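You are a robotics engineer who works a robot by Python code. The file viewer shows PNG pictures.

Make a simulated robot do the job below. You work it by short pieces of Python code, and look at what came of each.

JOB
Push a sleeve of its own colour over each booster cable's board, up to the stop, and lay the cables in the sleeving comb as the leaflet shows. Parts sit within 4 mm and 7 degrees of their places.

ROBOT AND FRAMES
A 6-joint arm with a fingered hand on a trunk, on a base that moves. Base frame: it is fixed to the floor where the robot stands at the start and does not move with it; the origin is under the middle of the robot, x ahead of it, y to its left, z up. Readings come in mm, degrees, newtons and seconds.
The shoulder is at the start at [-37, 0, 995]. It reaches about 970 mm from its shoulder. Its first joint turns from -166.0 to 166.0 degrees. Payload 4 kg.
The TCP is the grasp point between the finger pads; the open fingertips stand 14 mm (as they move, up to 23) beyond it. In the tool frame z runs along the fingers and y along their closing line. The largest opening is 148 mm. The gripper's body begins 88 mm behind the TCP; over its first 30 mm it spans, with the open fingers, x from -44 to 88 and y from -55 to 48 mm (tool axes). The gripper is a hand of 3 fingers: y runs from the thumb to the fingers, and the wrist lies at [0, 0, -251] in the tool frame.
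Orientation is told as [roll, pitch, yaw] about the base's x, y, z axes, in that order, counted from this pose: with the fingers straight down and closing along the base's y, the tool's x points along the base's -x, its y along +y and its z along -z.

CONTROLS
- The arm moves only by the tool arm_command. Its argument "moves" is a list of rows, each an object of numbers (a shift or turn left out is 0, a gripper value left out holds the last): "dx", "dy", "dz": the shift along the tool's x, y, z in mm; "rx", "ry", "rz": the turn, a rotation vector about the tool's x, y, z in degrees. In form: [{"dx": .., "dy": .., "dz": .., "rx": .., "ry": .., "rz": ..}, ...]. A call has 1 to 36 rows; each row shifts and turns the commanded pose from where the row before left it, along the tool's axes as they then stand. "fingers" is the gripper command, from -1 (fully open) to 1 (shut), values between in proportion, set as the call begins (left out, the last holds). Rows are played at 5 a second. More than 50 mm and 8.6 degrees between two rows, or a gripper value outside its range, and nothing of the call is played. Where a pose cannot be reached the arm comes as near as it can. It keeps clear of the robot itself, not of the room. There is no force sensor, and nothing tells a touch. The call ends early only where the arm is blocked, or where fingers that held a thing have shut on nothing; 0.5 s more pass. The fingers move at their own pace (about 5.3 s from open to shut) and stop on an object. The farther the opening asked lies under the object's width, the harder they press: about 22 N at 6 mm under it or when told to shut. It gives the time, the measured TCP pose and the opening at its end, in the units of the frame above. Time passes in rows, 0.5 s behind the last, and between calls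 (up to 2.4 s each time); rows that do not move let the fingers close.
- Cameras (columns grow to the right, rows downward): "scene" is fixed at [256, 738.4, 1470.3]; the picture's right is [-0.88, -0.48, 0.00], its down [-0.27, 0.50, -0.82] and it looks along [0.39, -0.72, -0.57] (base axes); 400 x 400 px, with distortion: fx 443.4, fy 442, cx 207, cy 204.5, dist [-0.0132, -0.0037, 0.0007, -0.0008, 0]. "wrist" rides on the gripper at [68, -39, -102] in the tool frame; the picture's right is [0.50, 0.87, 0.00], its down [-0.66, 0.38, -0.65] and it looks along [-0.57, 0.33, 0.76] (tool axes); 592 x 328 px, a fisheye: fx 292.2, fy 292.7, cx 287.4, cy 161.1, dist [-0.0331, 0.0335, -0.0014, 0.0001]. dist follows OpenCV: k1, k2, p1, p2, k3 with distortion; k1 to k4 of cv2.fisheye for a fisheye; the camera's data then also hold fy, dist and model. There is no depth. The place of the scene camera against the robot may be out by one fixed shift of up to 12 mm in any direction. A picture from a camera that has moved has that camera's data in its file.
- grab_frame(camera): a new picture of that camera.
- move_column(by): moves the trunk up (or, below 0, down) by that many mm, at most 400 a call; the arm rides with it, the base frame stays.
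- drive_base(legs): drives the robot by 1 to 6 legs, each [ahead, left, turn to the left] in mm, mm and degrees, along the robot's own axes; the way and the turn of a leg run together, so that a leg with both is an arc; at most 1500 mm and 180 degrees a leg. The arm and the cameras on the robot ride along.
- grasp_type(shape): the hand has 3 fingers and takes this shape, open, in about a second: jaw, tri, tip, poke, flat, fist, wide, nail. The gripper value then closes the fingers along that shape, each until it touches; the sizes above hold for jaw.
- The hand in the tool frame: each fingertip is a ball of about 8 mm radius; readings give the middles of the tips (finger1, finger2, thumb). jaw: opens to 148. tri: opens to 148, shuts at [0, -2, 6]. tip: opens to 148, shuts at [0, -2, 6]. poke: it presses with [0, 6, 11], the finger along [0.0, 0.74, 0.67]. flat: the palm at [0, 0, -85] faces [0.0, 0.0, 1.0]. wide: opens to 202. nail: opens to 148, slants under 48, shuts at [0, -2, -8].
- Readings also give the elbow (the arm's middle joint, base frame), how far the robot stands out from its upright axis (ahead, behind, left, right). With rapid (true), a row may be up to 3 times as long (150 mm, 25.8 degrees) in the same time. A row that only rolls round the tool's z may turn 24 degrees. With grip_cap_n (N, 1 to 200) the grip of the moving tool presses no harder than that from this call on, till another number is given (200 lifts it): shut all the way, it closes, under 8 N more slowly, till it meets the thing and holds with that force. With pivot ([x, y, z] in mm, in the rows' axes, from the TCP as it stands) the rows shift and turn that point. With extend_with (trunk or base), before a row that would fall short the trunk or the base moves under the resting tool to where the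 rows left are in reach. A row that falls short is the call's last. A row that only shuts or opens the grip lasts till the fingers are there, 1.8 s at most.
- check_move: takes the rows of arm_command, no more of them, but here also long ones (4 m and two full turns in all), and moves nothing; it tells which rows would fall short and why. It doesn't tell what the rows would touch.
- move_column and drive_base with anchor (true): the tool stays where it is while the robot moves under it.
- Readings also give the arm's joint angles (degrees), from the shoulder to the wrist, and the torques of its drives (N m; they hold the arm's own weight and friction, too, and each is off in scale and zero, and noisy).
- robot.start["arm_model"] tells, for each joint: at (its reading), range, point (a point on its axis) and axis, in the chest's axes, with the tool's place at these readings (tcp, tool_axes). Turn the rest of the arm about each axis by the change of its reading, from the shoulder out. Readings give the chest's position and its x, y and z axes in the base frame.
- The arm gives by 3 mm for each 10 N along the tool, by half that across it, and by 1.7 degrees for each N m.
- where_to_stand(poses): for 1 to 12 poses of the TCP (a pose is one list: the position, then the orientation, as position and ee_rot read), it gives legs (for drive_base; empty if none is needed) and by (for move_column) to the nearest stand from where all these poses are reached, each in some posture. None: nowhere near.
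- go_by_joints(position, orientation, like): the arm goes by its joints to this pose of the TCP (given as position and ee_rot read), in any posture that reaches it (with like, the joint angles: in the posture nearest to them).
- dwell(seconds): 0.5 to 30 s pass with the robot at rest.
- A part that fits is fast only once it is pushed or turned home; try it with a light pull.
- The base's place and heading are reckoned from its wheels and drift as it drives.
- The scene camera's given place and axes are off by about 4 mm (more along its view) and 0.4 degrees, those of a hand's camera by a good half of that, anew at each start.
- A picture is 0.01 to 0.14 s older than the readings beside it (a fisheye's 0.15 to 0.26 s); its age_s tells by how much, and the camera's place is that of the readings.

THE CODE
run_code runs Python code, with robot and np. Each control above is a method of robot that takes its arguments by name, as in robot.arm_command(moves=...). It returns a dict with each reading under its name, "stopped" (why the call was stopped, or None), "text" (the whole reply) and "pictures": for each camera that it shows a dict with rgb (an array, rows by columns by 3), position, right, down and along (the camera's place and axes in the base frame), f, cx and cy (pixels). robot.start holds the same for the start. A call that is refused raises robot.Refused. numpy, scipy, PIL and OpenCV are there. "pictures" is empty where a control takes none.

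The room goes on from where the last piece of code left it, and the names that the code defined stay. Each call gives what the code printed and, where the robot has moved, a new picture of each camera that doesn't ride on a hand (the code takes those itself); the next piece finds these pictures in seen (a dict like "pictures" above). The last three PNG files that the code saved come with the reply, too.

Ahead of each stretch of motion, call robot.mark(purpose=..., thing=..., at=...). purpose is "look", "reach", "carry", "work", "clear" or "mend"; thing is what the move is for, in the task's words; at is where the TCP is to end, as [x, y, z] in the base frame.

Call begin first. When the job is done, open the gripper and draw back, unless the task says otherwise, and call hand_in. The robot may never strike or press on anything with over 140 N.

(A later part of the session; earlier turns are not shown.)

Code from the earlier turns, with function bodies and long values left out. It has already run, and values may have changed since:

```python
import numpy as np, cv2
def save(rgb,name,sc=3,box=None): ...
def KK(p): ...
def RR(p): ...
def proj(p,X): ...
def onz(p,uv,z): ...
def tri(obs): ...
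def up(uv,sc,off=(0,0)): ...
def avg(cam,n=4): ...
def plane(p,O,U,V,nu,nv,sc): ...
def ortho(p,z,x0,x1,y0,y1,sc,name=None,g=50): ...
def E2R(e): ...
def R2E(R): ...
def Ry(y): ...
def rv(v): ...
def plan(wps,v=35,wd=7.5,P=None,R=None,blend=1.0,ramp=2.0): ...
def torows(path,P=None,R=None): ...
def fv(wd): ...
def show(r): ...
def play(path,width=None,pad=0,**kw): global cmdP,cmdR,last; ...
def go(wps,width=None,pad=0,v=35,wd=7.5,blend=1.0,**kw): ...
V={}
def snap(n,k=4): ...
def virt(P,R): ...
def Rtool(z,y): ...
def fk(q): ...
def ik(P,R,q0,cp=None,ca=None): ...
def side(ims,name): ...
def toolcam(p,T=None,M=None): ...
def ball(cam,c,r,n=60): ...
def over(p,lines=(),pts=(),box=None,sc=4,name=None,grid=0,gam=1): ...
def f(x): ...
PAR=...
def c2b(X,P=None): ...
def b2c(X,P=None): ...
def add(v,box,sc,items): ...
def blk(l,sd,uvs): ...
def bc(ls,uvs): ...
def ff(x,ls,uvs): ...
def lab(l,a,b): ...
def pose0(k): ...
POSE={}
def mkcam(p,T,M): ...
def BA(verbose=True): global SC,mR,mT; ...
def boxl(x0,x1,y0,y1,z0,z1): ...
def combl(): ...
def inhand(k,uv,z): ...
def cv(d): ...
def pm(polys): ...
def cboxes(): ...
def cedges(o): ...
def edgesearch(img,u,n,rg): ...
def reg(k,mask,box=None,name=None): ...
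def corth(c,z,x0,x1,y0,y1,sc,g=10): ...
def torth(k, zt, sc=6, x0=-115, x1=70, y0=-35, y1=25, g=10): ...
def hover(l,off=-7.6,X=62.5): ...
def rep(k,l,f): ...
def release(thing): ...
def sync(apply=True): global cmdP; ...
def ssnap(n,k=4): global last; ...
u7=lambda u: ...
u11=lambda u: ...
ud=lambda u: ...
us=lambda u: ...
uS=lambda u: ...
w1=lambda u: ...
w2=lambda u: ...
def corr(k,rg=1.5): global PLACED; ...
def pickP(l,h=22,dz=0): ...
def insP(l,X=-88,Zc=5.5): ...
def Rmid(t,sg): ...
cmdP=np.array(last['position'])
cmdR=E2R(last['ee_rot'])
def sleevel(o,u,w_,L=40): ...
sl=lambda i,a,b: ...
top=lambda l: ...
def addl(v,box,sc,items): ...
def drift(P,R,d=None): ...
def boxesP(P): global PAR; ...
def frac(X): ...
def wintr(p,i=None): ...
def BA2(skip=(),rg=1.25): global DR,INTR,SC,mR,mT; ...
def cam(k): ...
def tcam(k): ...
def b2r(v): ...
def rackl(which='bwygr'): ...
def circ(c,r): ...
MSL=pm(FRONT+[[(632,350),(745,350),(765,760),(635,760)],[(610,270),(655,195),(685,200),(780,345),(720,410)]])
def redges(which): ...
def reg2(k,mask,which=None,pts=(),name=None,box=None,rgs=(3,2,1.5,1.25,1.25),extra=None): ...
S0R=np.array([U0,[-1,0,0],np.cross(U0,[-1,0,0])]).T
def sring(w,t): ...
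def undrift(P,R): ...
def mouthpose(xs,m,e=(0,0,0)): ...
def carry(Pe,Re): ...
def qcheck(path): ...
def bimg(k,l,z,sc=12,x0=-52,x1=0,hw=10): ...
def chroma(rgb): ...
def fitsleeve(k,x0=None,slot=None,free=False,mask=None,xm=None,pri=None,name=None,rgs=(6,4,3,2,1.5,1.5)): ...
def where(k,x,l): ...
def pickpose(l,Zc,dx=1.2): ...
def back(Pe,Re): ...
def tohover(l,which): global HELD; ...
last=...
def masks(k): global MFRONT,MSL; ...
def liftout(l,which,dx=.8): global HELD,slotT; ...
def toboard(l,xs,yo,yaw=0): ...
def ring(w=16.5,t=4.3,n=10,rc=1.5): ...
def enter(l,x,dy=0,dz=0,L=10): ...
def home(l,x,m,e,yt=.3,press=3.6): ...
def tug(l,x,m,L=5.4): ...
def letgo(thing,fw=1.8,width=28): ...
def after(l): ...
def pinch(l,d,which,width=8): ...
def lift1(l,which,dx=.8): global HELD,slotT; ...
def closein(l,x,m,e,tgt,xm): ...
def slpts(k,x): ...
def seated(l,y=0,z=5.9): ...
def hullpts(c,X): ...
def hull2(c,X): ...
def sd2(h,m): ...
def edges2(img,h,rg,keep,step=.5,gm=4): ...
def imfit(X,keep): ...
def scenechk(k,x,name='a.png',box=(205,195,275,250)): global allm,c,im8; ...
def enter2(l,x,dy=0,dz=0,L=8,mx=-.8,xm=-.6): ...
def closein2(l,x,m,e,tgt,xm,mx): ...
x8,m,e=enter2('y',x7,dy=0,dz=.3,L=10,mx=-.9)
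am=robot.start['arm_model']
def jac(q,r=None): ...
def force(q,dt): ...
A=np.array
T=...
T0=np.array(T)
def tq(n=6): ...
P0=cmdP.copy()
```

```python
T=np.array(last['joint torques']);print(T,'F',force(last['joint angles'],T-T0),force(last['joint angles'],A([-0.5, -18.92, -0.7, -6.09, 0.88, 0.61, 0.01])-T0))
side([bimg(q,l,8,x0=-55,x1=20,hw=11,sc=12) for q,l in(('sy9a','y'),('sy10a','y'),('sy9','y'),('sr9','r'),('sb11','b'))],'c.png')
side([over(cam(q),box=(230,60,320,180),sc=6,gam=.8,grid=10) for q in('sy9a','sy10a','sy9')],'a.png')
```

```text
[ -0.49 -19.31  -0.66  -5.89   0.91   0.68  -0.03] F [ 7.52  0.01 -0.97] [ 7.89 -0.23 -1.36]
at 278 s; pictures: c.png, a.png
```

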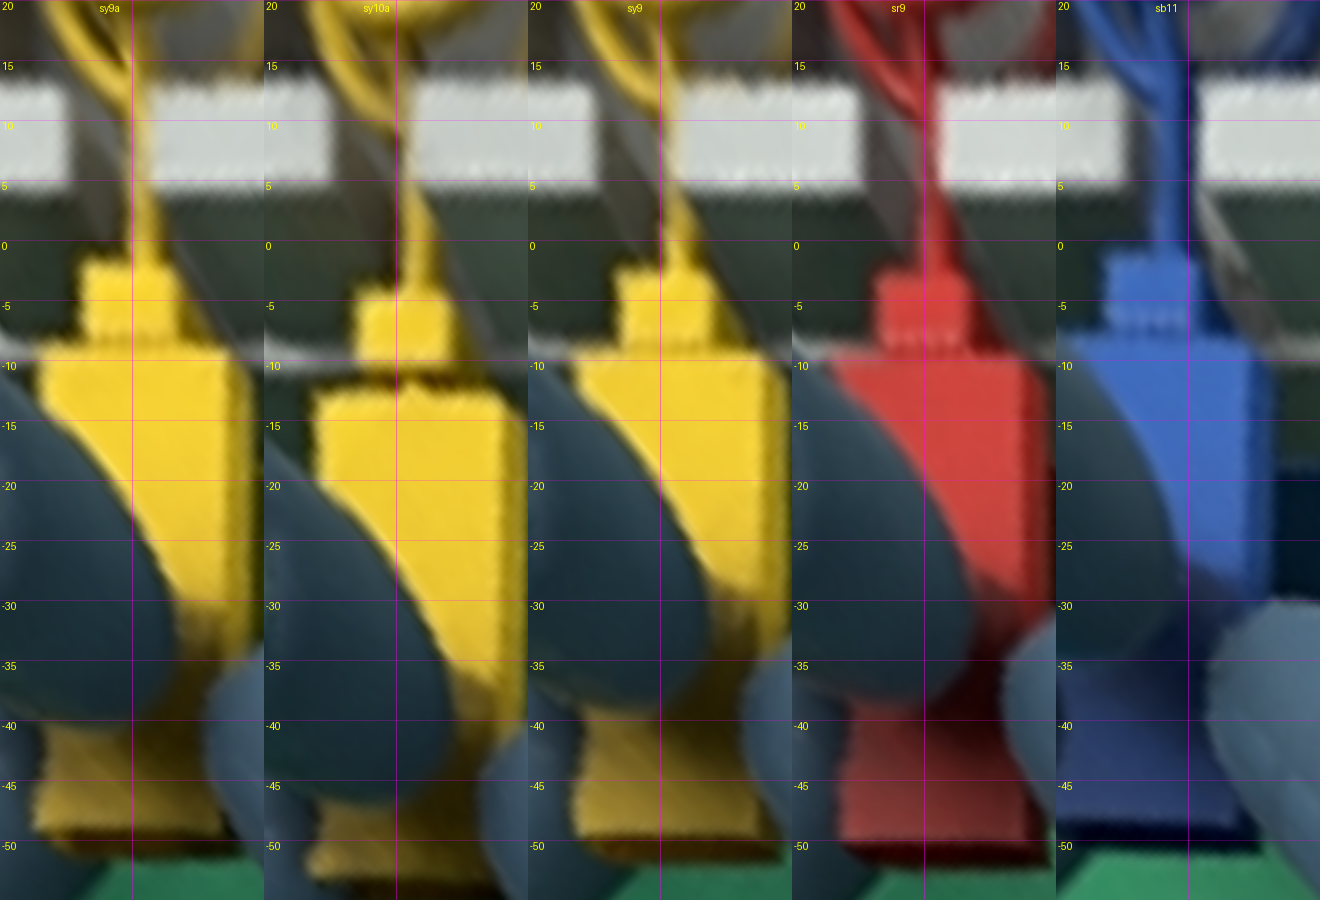

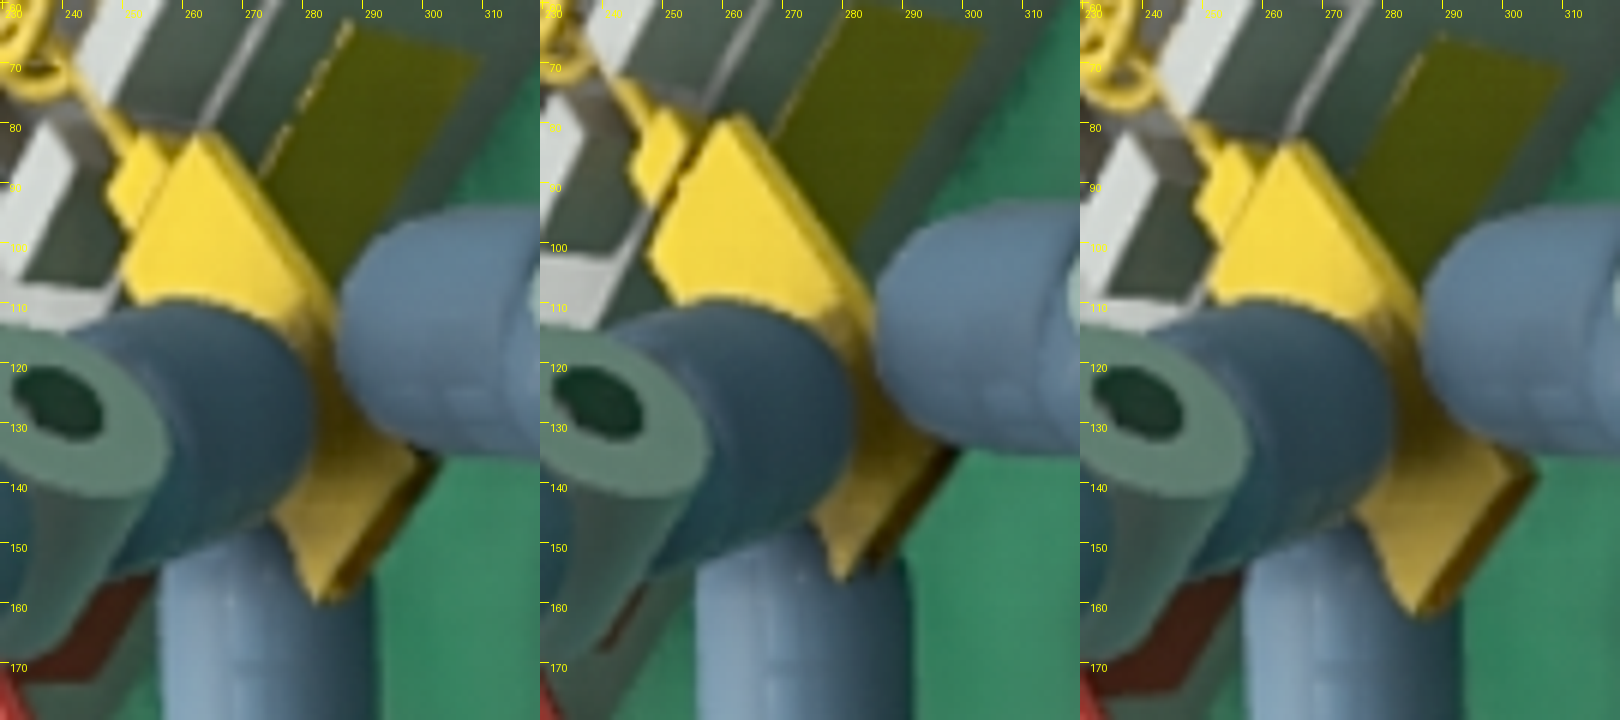

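```python
V['sy9b']=V['sy9'];POSE['sy9b']=POSE['sy9']
P0=cmdP.copy();r=play([(P0+b2r([s,0,s*.12]),cmdR) for s in(2,3.7,5)]);T1=A(r['joint torques'])
ssnap('sy9');reg2('sy9',MSL);T=A(last['joint torques']);print('F',force(last['joint angles'],T1-T0),force(last['joint angles'],T-T0))
side([bimg(q,l,8,x0=-55,x1=20,hw=11,sc=12) for q,l in(('sy9a','y'),('sy9b','y'),('sy9','y'),('sr9','r'),('sb11','b'))],'c.png')
side([over(cam(q),box=(230,60,320,180),sc=6,gam=.8,grid=10) for q in('sy9a','sy9b','sy9')],'a.png')
```

```text
3 rows
t 281.0 pos [573.3, -66.4, 847.3] rot [-59.0, -0.5, 82.4] w 17.8 stopped None
 tips [[13.6, 3.7, 4.1], [-13.5, 5.4, 4.6], [0.1, -8.1, 1.6]] q [48.7, 47.8, 0.0, 75.9, 99.3, 39.9, 62.9] tau [0.49, -19.35, -0.83, -5.3, 0.77, 0.57, -0.1]
 err [-2.19 -1.22 -0.3 ] [-0.08  0.03 -0.01] chest [-75.0, 422.2, 1001.2] [-7.7, 421.8, -0.1]
settled [573.4, -66.1, 847.3] [-59.0, -0.5, 82.4] [-2.09 -0.92 -0.3 ]
sy9 n 207 rms 0.45 dx [-1.01  2.03  0.17 -0.    0.01  0.04] TCP in comb [-36.44 -89.51  13.42]
F [ 4.96  0.15 -0.54] [ 4.56  0.14 -0.43]
at 282 s; pictures: scene, c.png, a.png
```

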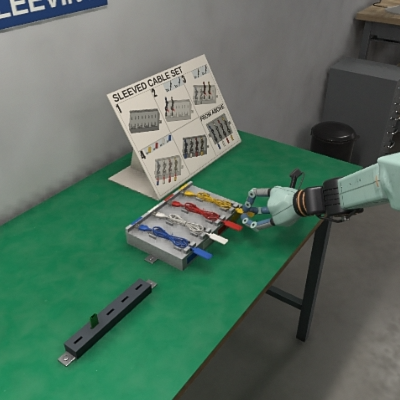

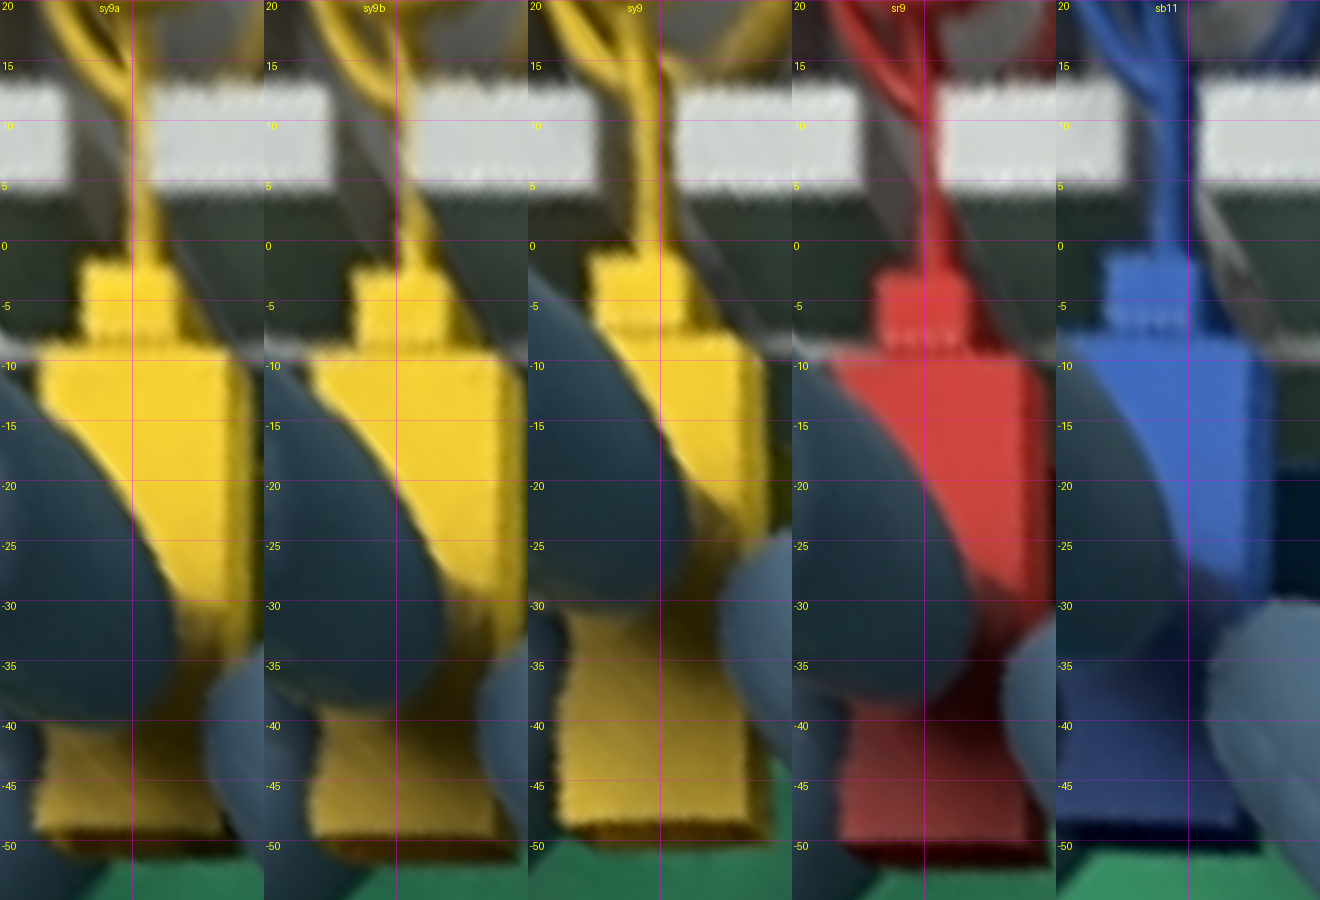

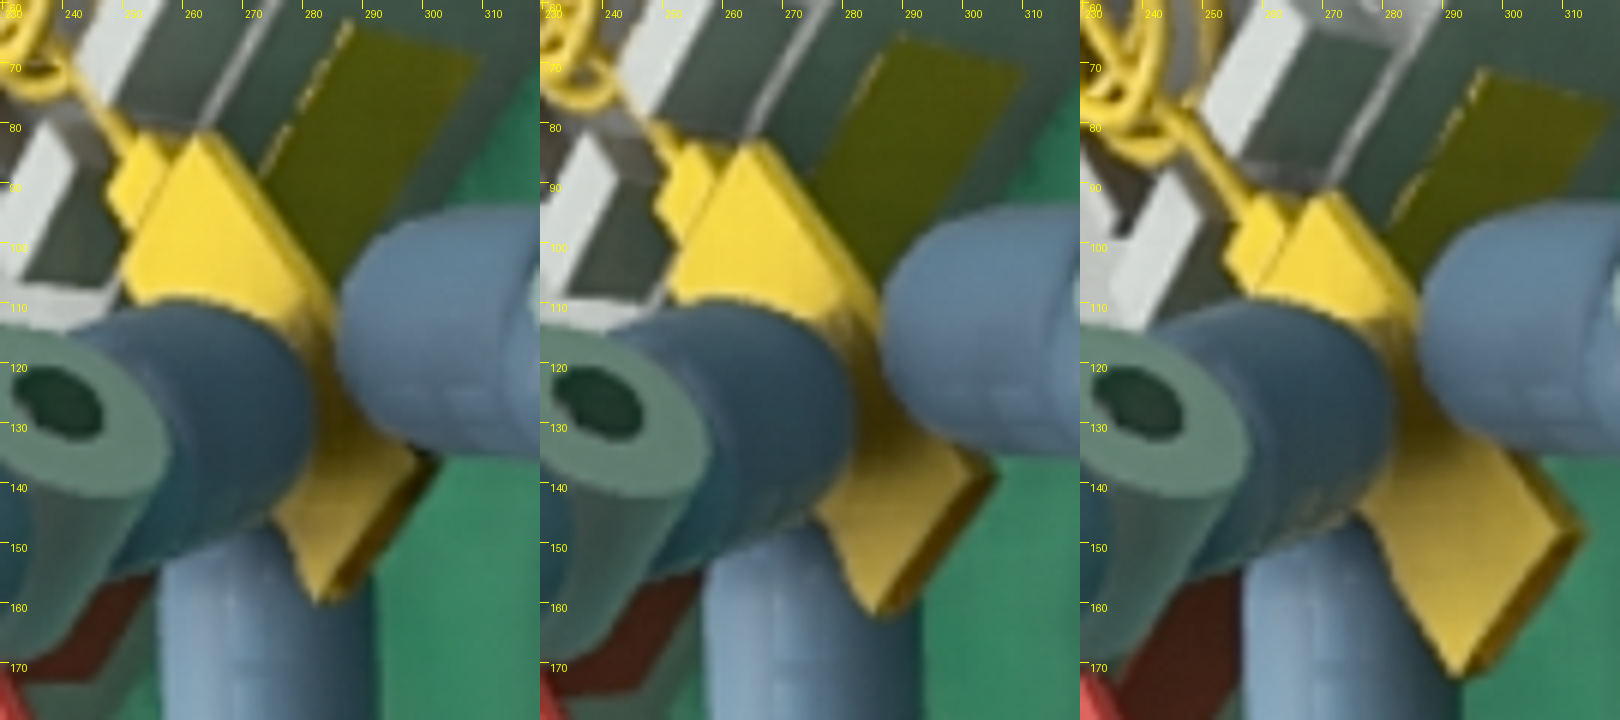

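```python
P0=cmdP.copy();r=play([(P0+b2r([-s*7.2,-.3*s,-.7*min(1,2*s)]),cmdR) for s in(.3,.6,.85,1)]);T1=A(r['joint torques'])
ssnap('sy10');reg2('sy10',MSL);T=A(last['joint torques']);print('F',force(last['joint angles'],T1-T0),force(last['joint angles'],T-T0))
side([bimg(q,l,8,x0=-55,x1=20,hw=11,sc=12) for q,l in(('sy9b','y'),('sy9','y'),('sy10','y'),('sy10a','y'),('sr10','r'))],'c.png')
```

```text
4 rows
t 285.3 pos [568.3, -66.1, 845.4] rot [-59.0, -0.5, 82.4] w 17.5 stopped None
 tips [[13.6, 3.7, 4.1], [-14.0, 4.0, 3.8], [0.1, -8.1, 1.6]] q [49.0, 47.5, 0.0, 77.0, 100.1, 40.3, 61.6] tau [2.9, -17.87, -0.68, -4.43, 0.44, 0.27, -0.11]
 err [-0.   -1.44 -1.49] [-0.08  0.03 -0.01] chest [-73.9, 422.7, 1001.4] [-7.7, 421.8, -0.1]
settled [568.2, -66.1, 845.3] [-59.0, -0.5, 82.4] [-0.1  -1.44 -1.59]
sy10 n 206 rms 0.47 dx [-1.26  1.68 -0.37 -0.    0.01  0.02] TCP in comb [-41.26 -89.59  11.35]
F [-0.46  0.02  0.07] [ 0.05 -0.11 -0.32]
at 287 s; pictures: scene, c.png
```

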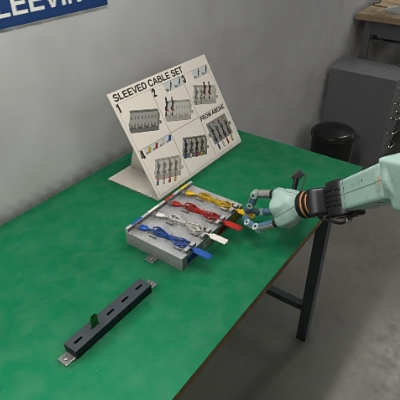

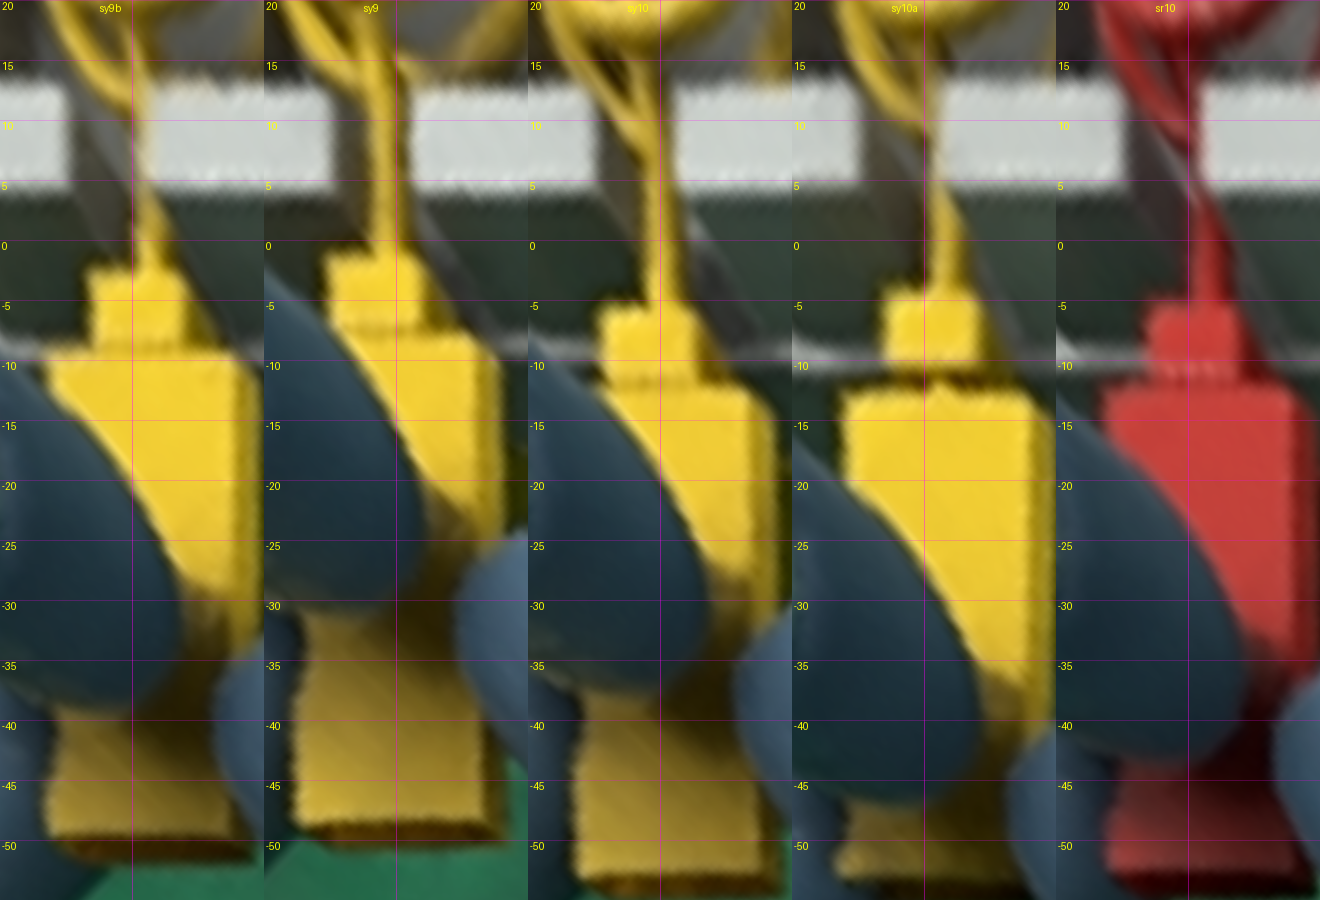

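```python
V['sy10b']=V['sy10'];POSE['sy10b']=POSE['sy10']
P0=cmdP.copy();r=play([(P0+b2r([-s*4,0,0]),cmdR) for s in(.5,1)]);T1=A(r['joint torques'])
ssnap('sy10');reg2('sy10',MSL);T=A(last['joint torques']);print('F',force(last['joint angles'],T1-T0),force(last['joint angles'],T-T0))
side([bimg(q,l,8,x0=-60,x1=25,hw=11,sc=11) for q,l in(('sy9b','y'),('sy10b','y'),('sy10','y'),('sy10a','y'))],'c.png')
```

```text
2 rows
t 289.3 pos [564.2, -65.7, 846.4] rot [-59.0, -0.5, 82.4] w 17.5 stopped None
 tips [[13.6, 3.7, 4.1], [-14.0, 4.0, 3.8], [0.1, -8.1, 1.6]] q [49.3, 47.2, 0.0, 77.8, 100.5, 40.6, 60.9] tau [2.77, -17.86, -0.74, -4.31, 0.43, 0.3, -0.01]
 err [-0.13 -1.49 -0.49] [-0.08  0.03 -0.01] chest [-73.9, 422.7, 1001.4] [-7.7, 421.8, -0.1]
settled [564.2, -65.7, 846.4] [-59.0, -0.5, 82.4] [-0.13 -1.49 -0.49]
sy10 n 201 rms 0.5 dx [-1.2   1.12 -0.47  0.   -0.01  0.04] TCP in comb [-45.43 -90.01  11.54]
F [-0.43  0.18  0.  ] [ 0.38 -0.08 -0.44]
at 291 s; pictures: scene, c.png
```

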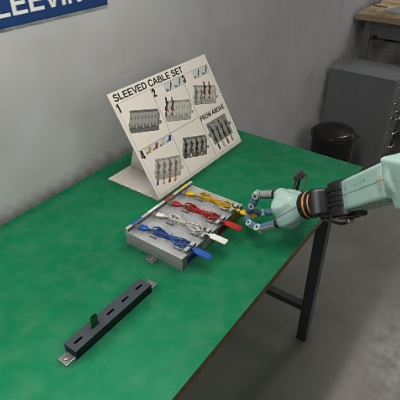

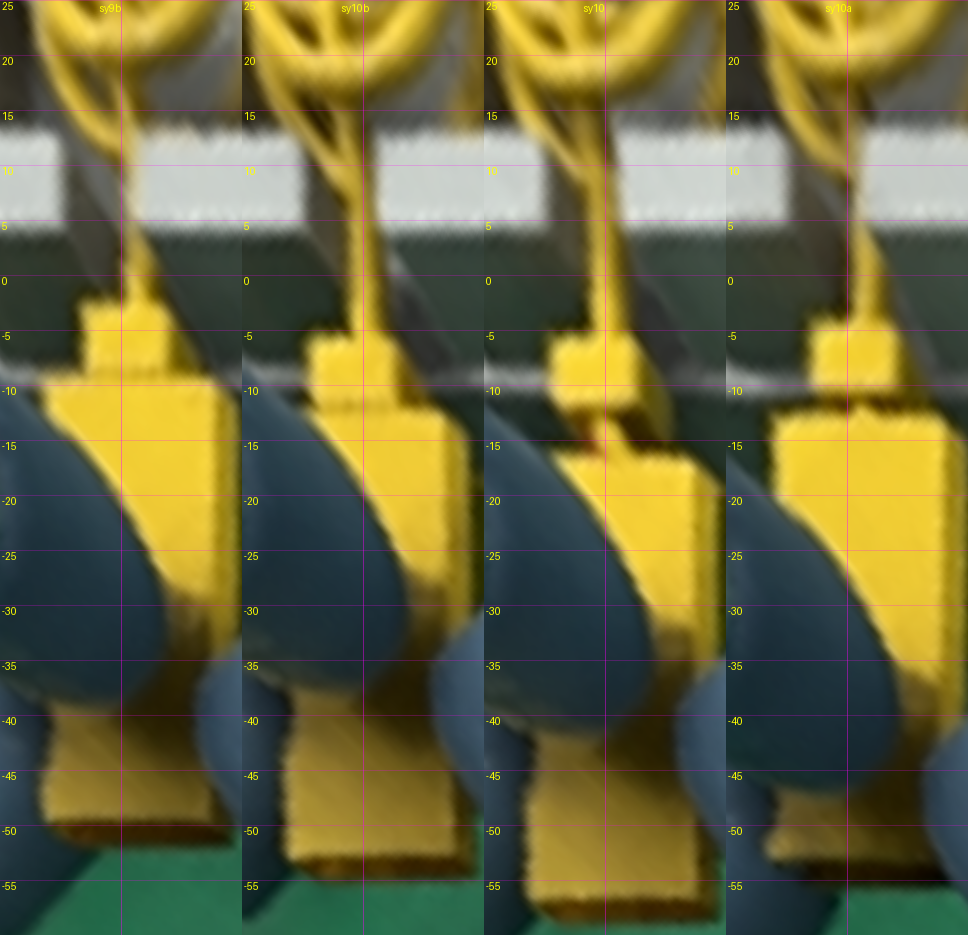

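```python
V['sy10c']=V['sy10'];POSE['sy10c']=POSE['sy10']
x0=x8.copy();M=S0R@rv(x0[3:6]);x0[:3]-=9.2*M[:,0]
xc=fitsl2('sy10',x0,xm=-.6,mx=-.9,rgs=(3,2,1.5,1.5));m,e=where('sy10',xc,'y')
assert abs(m[0]+16)<1.5,m
for q in('sy7','sy8'): V[q+'a']=V[q];POSE[q+'a']=POSE[q]
P0=cmdP.copy();L=m[0]+49;robot.mark(purpose='mend',thing='yellow sleeve',at=(P0+b2r([-L,0,0])).round().tolist())
play([(P0+b2r([-s*L,0,0]),cmdR) for s in(.08,.24,.44,.64,.82,.94,1)])
ssnap('sy7');reg2('sy7',MSL);x7=fitsl2('sy7',xc,xm=-.6,mx=-.9,pri=(xc,[.3,.5,.5,1,3,1]),rgs=(2,1.5),name='b.png');m,e=where('sy7',x7,'y')
scenechk('sy7',x7,box=(215,185,285,240))
side([bimg(k,'y',6,x0=-60) for k in('sy7a','sy10c','sy7')],'c.png')
```

```text
sy10 sleeve n 107 rms 0.32 x [ 0.14 10.39 -6.31 -1.89  2.41  1.56 40.4  16.39  4.19] mouth [ -0.93 -10.15  28.46]
sy10 mouth in lane [-15.81   0.18   5.53] turn [-1.42  0.53  0.47]
7 rows
t 292.4 pos [532.0, -61.2, 847.2] rot [-59.0, -0.5, 82.4] w 17.5 stopped None
 tips [[13.6, 3.7, 4.1], [-14.0, 4.0, 3.8], [0.1, -8.1, 1.6]] q [51.5, 44.4, 0.0, 84.6, 103.1, 43.2, 55.6] tau [2.72, -16.94, -0.74, -4.51, 0.35, 0.39, 0.0]
 err [ 0.65 -0.76  0.35] [-0.08  0.03 -0.01] chest [-73.9, 422.7, 1001.4] [-7.7, 421.8, -0.1]
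settled [532.1, -61.2, 847.0] [-59.0, -0.5, 82.4] [ 0.75 -0.76  0.15]
sy7 n 186 rms 0.47 dx [-1.85  0.93 -0.33  0.02 -0.03  0.01] TCP in comb [-79.33 -89.97  11.89]
sy7 sleeve n 107 rms 0.3 x [ 0.2  10.4  -6.31 -1.71  2.57  1.65 40.4  16.39  4.19] mouth [ -0.94 -10.03  28.51]
sy7 mouth in lane [-49.73   0.23   5.75] turn [-1.17  0.7   0.56]
scene cross offset px 0.7099842420295774 (array([ 0.  , -0.76]), 27, np.float64(-0.19418312621163608), np.float64(0.22686053669847167))
at 295 s; pictures: scene, b.png, a.png, c.png
```

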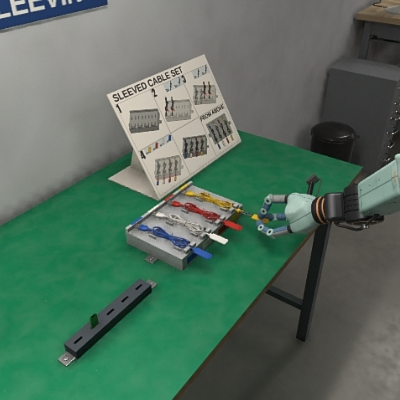

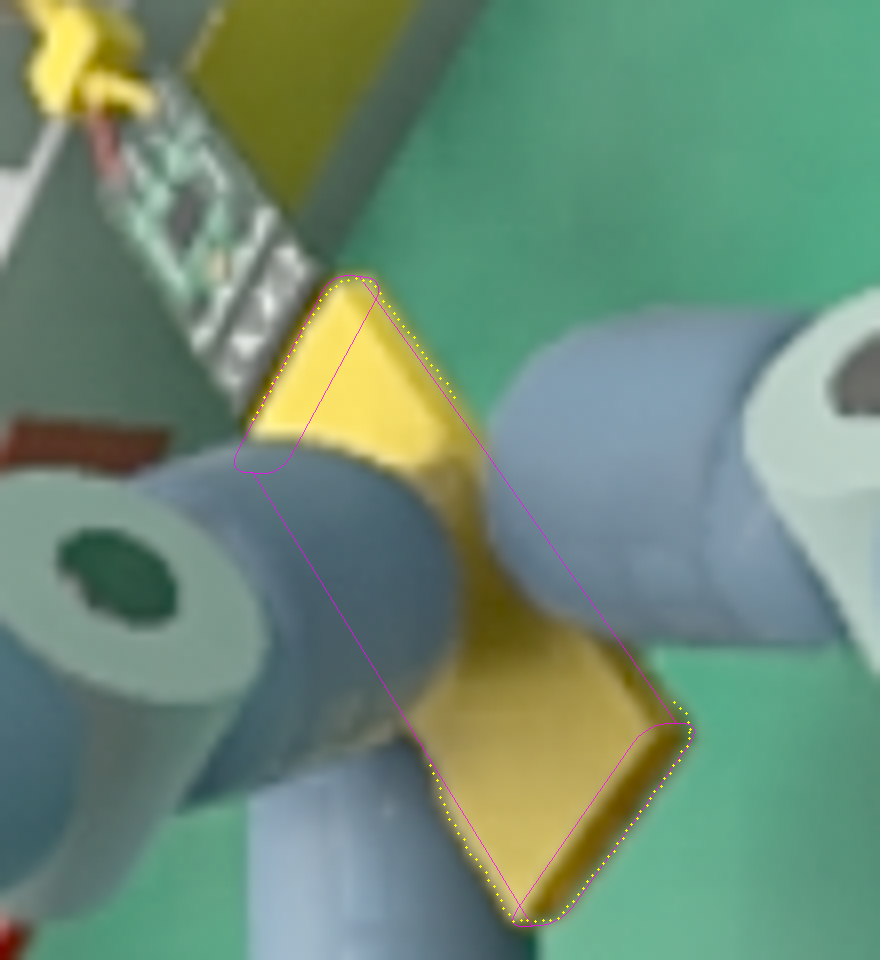

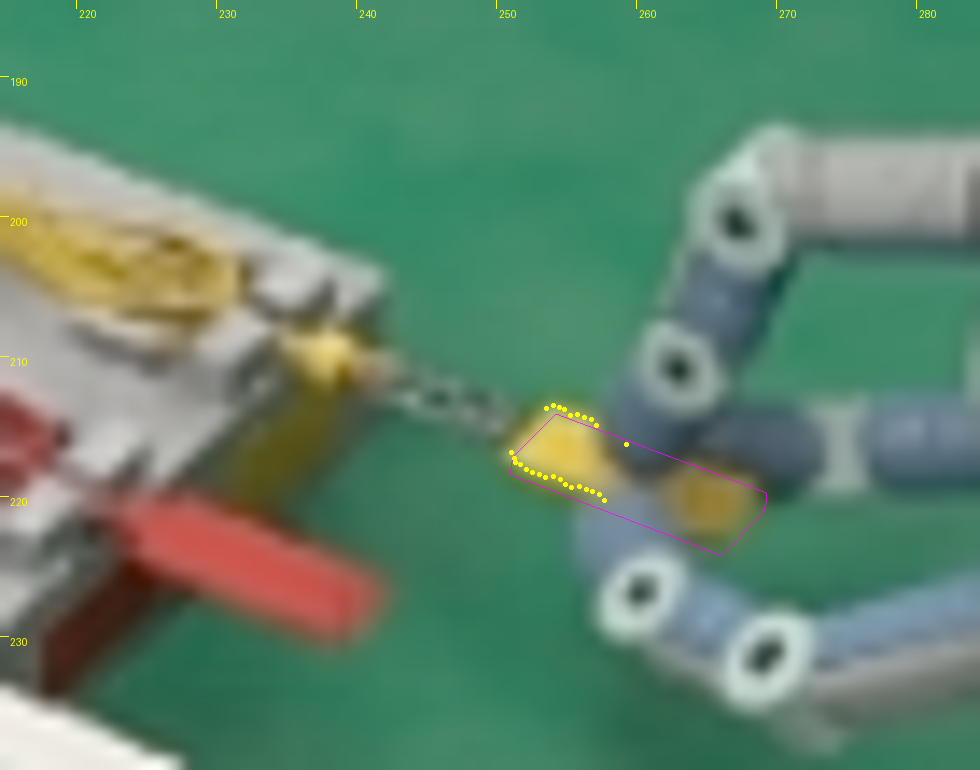

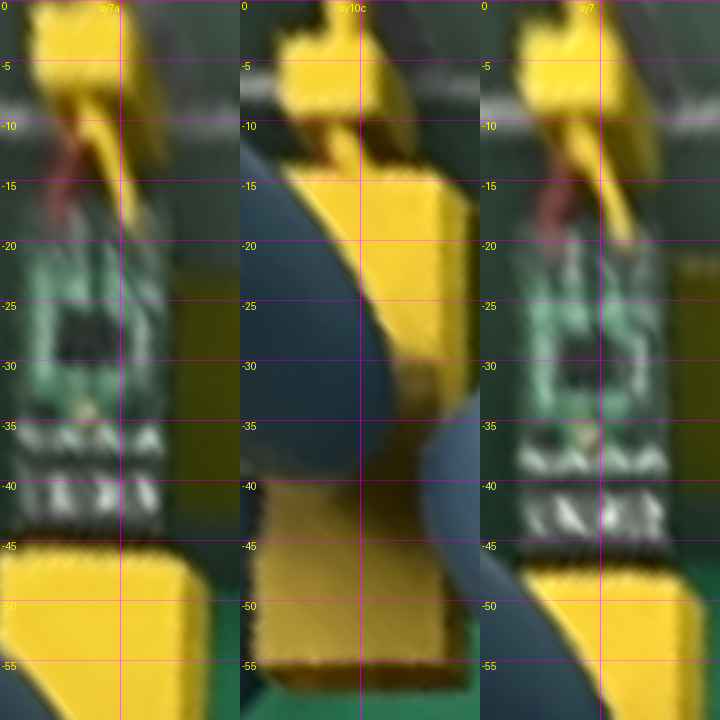

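```python
x8,m,e=enter2('y',x7,dy=-.1,dz=0,L=12,mx=-.9)
```

```text
4 rows
t 296.6 pos [543.7, -62.9, 845.3] rot [-59.0, -0.6, 82.4] w 17.5 stopped None
 tips [[13.6, 3.7, 4.1], [-14.0, 4.0, 3.8], [0.1, -8.1, 1.6]] q [50.8, 45.4, 0.0, 82.2, 102.2, 42.3, 57.5] tau [2.46, -17.33, -0.74, -4.54, 0.41, 0.26, -0.04]
 err [ 0.44 -1.   -1.56] [ 0.02  0.02 -0.01] chest [-73.9, 422.7, 1001.4] [-7.7, 421.8, -0.1]
settled [543.7, -62.9, 845.2] [-59.0, -0.5, 82.4] [ 0.44 -1.   -1.66]
sy8 n 180 rms 0.46 dx [-1.38  1.2   0.19  0.01 -0.03  0.04] TCP in comb [-67.16 -90.26  11.41]
sy8 sleeve n 107 rms 0.31 x [ 0.21 10.47 -6.35 -1.77  2.39  1.67 40.39 16.39  4.19] mouth [ -0.94 -10.08  28.41]
sy8 mouth in lane [-37.61  -0.06   5.39] turn [-1.24  0.47  0.58]
at 298 s; pictures: scene, b.png, c.png
```

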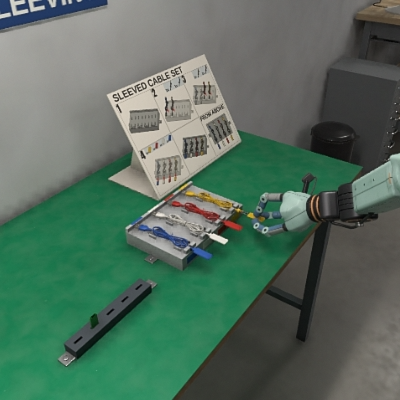

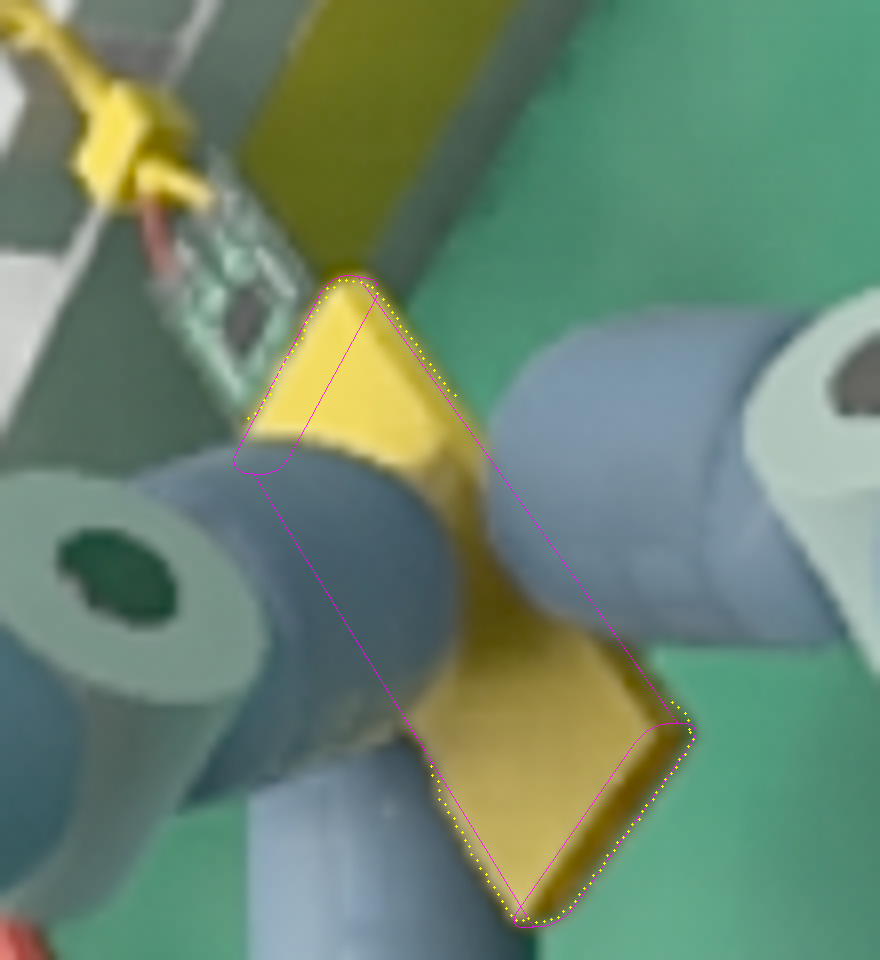

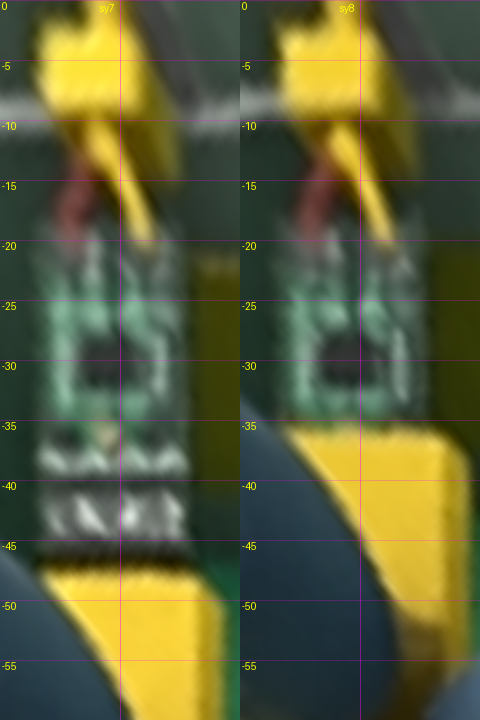

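```python
P0=cmdP.copy();L=-15-m[0];r=play([(P0+b2r([s*L,.3*s,.2*min(1,4*s)]),cmdR) for s in(.1,.3,.52,.74,.9,1)],width=8,grip_cap_n=16);T1=A(r['joint torques'])
ssnap('sy8b');reg2('sy8b',MSL);T=A(last['joint torques']);print('F',force(last['joint angles'],T1-T0),force(last['joint angles'],T-T0),last['fingertips'],last['gripper_width'])
x8b=fitsl2('sy8b',x8,xm=-.6,mx=-.9,rgs=(3,2,1.5),name='b.png');m,e=where('sy8b',x8b,'y')
side([bimg(q,l,8,x0=-60,x1=25,hw=11,sc=11) for q,l in(('sy9b','y'),('sy10c','y'),('sy8','y'),('sy8b','y'))],'c.png')
```

```text
6 rows
t 302.1 pos [565.4, -64.6, 846.3] rot [-59.0, -0.5, 82.4] w 15.1 stopped None
 tips [[14.1, 2.2, 3.4], [-14.6, 2.1, 4.4], [-0.1, -3.6, 0.8]] q [49.3, 47.2, 0.0, 77.7, 100.4, 40.6, 61.1] tau [2.43, -17.94, -0.71, -4.26, 0.54, 0.27, -0.12]
 err [-0.35 -0.43 -0.79] [-0.08  0.03 -0.01] chest [-73.9, 422.7, 1001.4] [-7.7, 421.8, -0.1]
settled [565.3, -64.6, 846.2] [-59.0, -0.5, 82.4] [-0.45 -0.43 -0.89]
sy8b n 195 rms 0.46 dx [-1.1   0.62 -0.48 -0.    0.    0.05] TCP in comb [-44.89 -89.51  11.7 ]
F [ 0.87 -0.18 -0.4 ] [-0.32  0.    0.02] [[14.1, 2.2, 3.4], [-14.6, 2.1, 4.4], [-0.1, -3.6, 0.8]] 14.9
sy8b sleeve n 107 rms 0.32 x [ 0.16  9.68 -6.78 -1.25  3.7   1.6  40.4  16.39  4.19] mouth [ -0.93 -10.08  28.44]
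sy8b mouth in lane [-15.32   0.69   5.62] turn [-0.73  1.84  0.53]
at 303 s; pictures: scene, b.png, c.png
```

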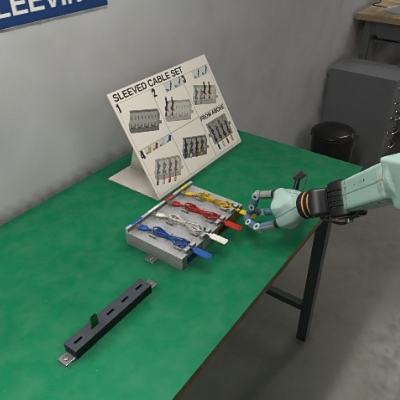

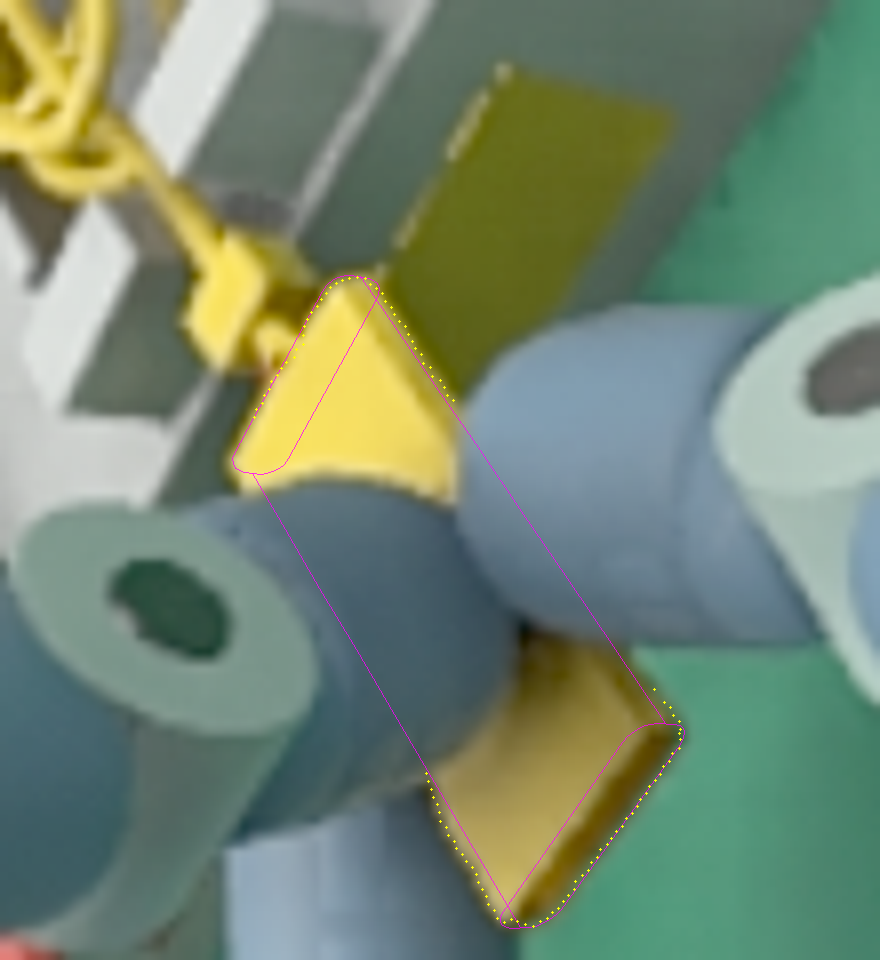

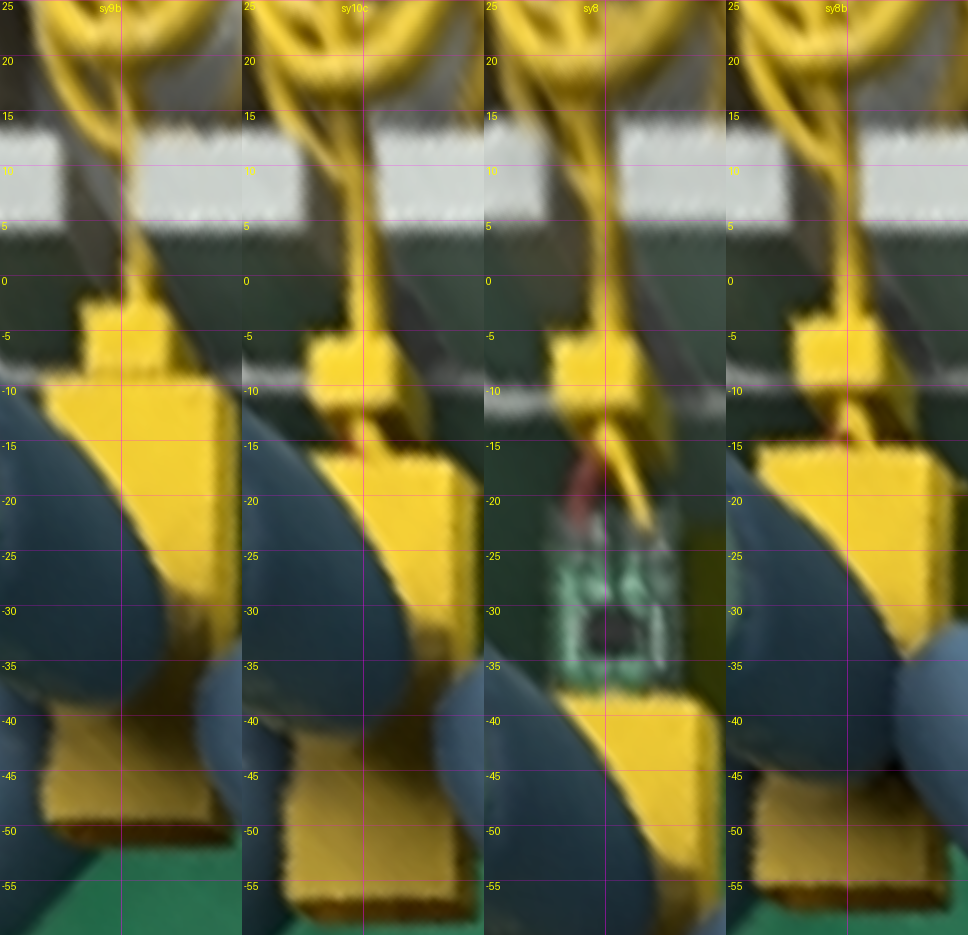

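```python
V['sy9c']=V['sy9'];POSE['sy9c']=POSE['sy9']
PF=cmdP.copy();P0=cmdP.copy();r=play([(P0+b2r([s,0,0]),cmdR) for s in(2.5,5.5,8.5,11.5,14,15.5)]);T1=A(r['joint torques'])
ssnap('sy9');reg2('sy9',MSL);T=A(last['joint torques']);print('F',force(last['joint angles'],T1-T0),force(last['joint angles'],T-T0))
side([bimg(q,l,8,x0=-55,x1=20,hw=11,sc=12) for q,l in(('sy8b','y'),('sy9b','y'),('sy9','y'),('sr9','r'),('sb11','b'))],'c.png')
side([over(cam(q),box=(230,60,320,190),sc=6,gam=.8,grid=10) for q in('sy8b','sy9')],'a.png')
```

```text
6 rows
t 304.3 pos [573.7, -67.3, 846.5] rot [-58.7, -0.5, 82.2] w 15.8 stopped None
 tips [[14.6, 4.3, 3.7], [-13.0, 3.7, 4.3], [0.0, -2.5, -1.0]] q [48.6, 48.3, 0.0, 75.1, 98.7, 39.6, 63.6] tau [-2.52, -19.06, -0.53, -6.45, 1.09, 0.81, -0.09]
 err [-7.45 -1.37 -0.61] [-0.04  0.33 -0.21] chest [-75.4, 423.3, 1000.9] [-7.8, 421.8, -0.1]
settled [573.8, -67.2, 846.6] [-58.7, -0.5, 82.2] [-7.35 -1.27 -0.51]
sy9 n 206 rms 0.45 dx [-0.3   1.05 -0.36 -0.01 -0.01  0.03] TCP in comb [-35.34 -90.78  12.21]
F [12.2  -0.01 -2.38] [12.75 -0.11 -2.6 ]
at 305 s; pictures: scene, c.png, a.png
```

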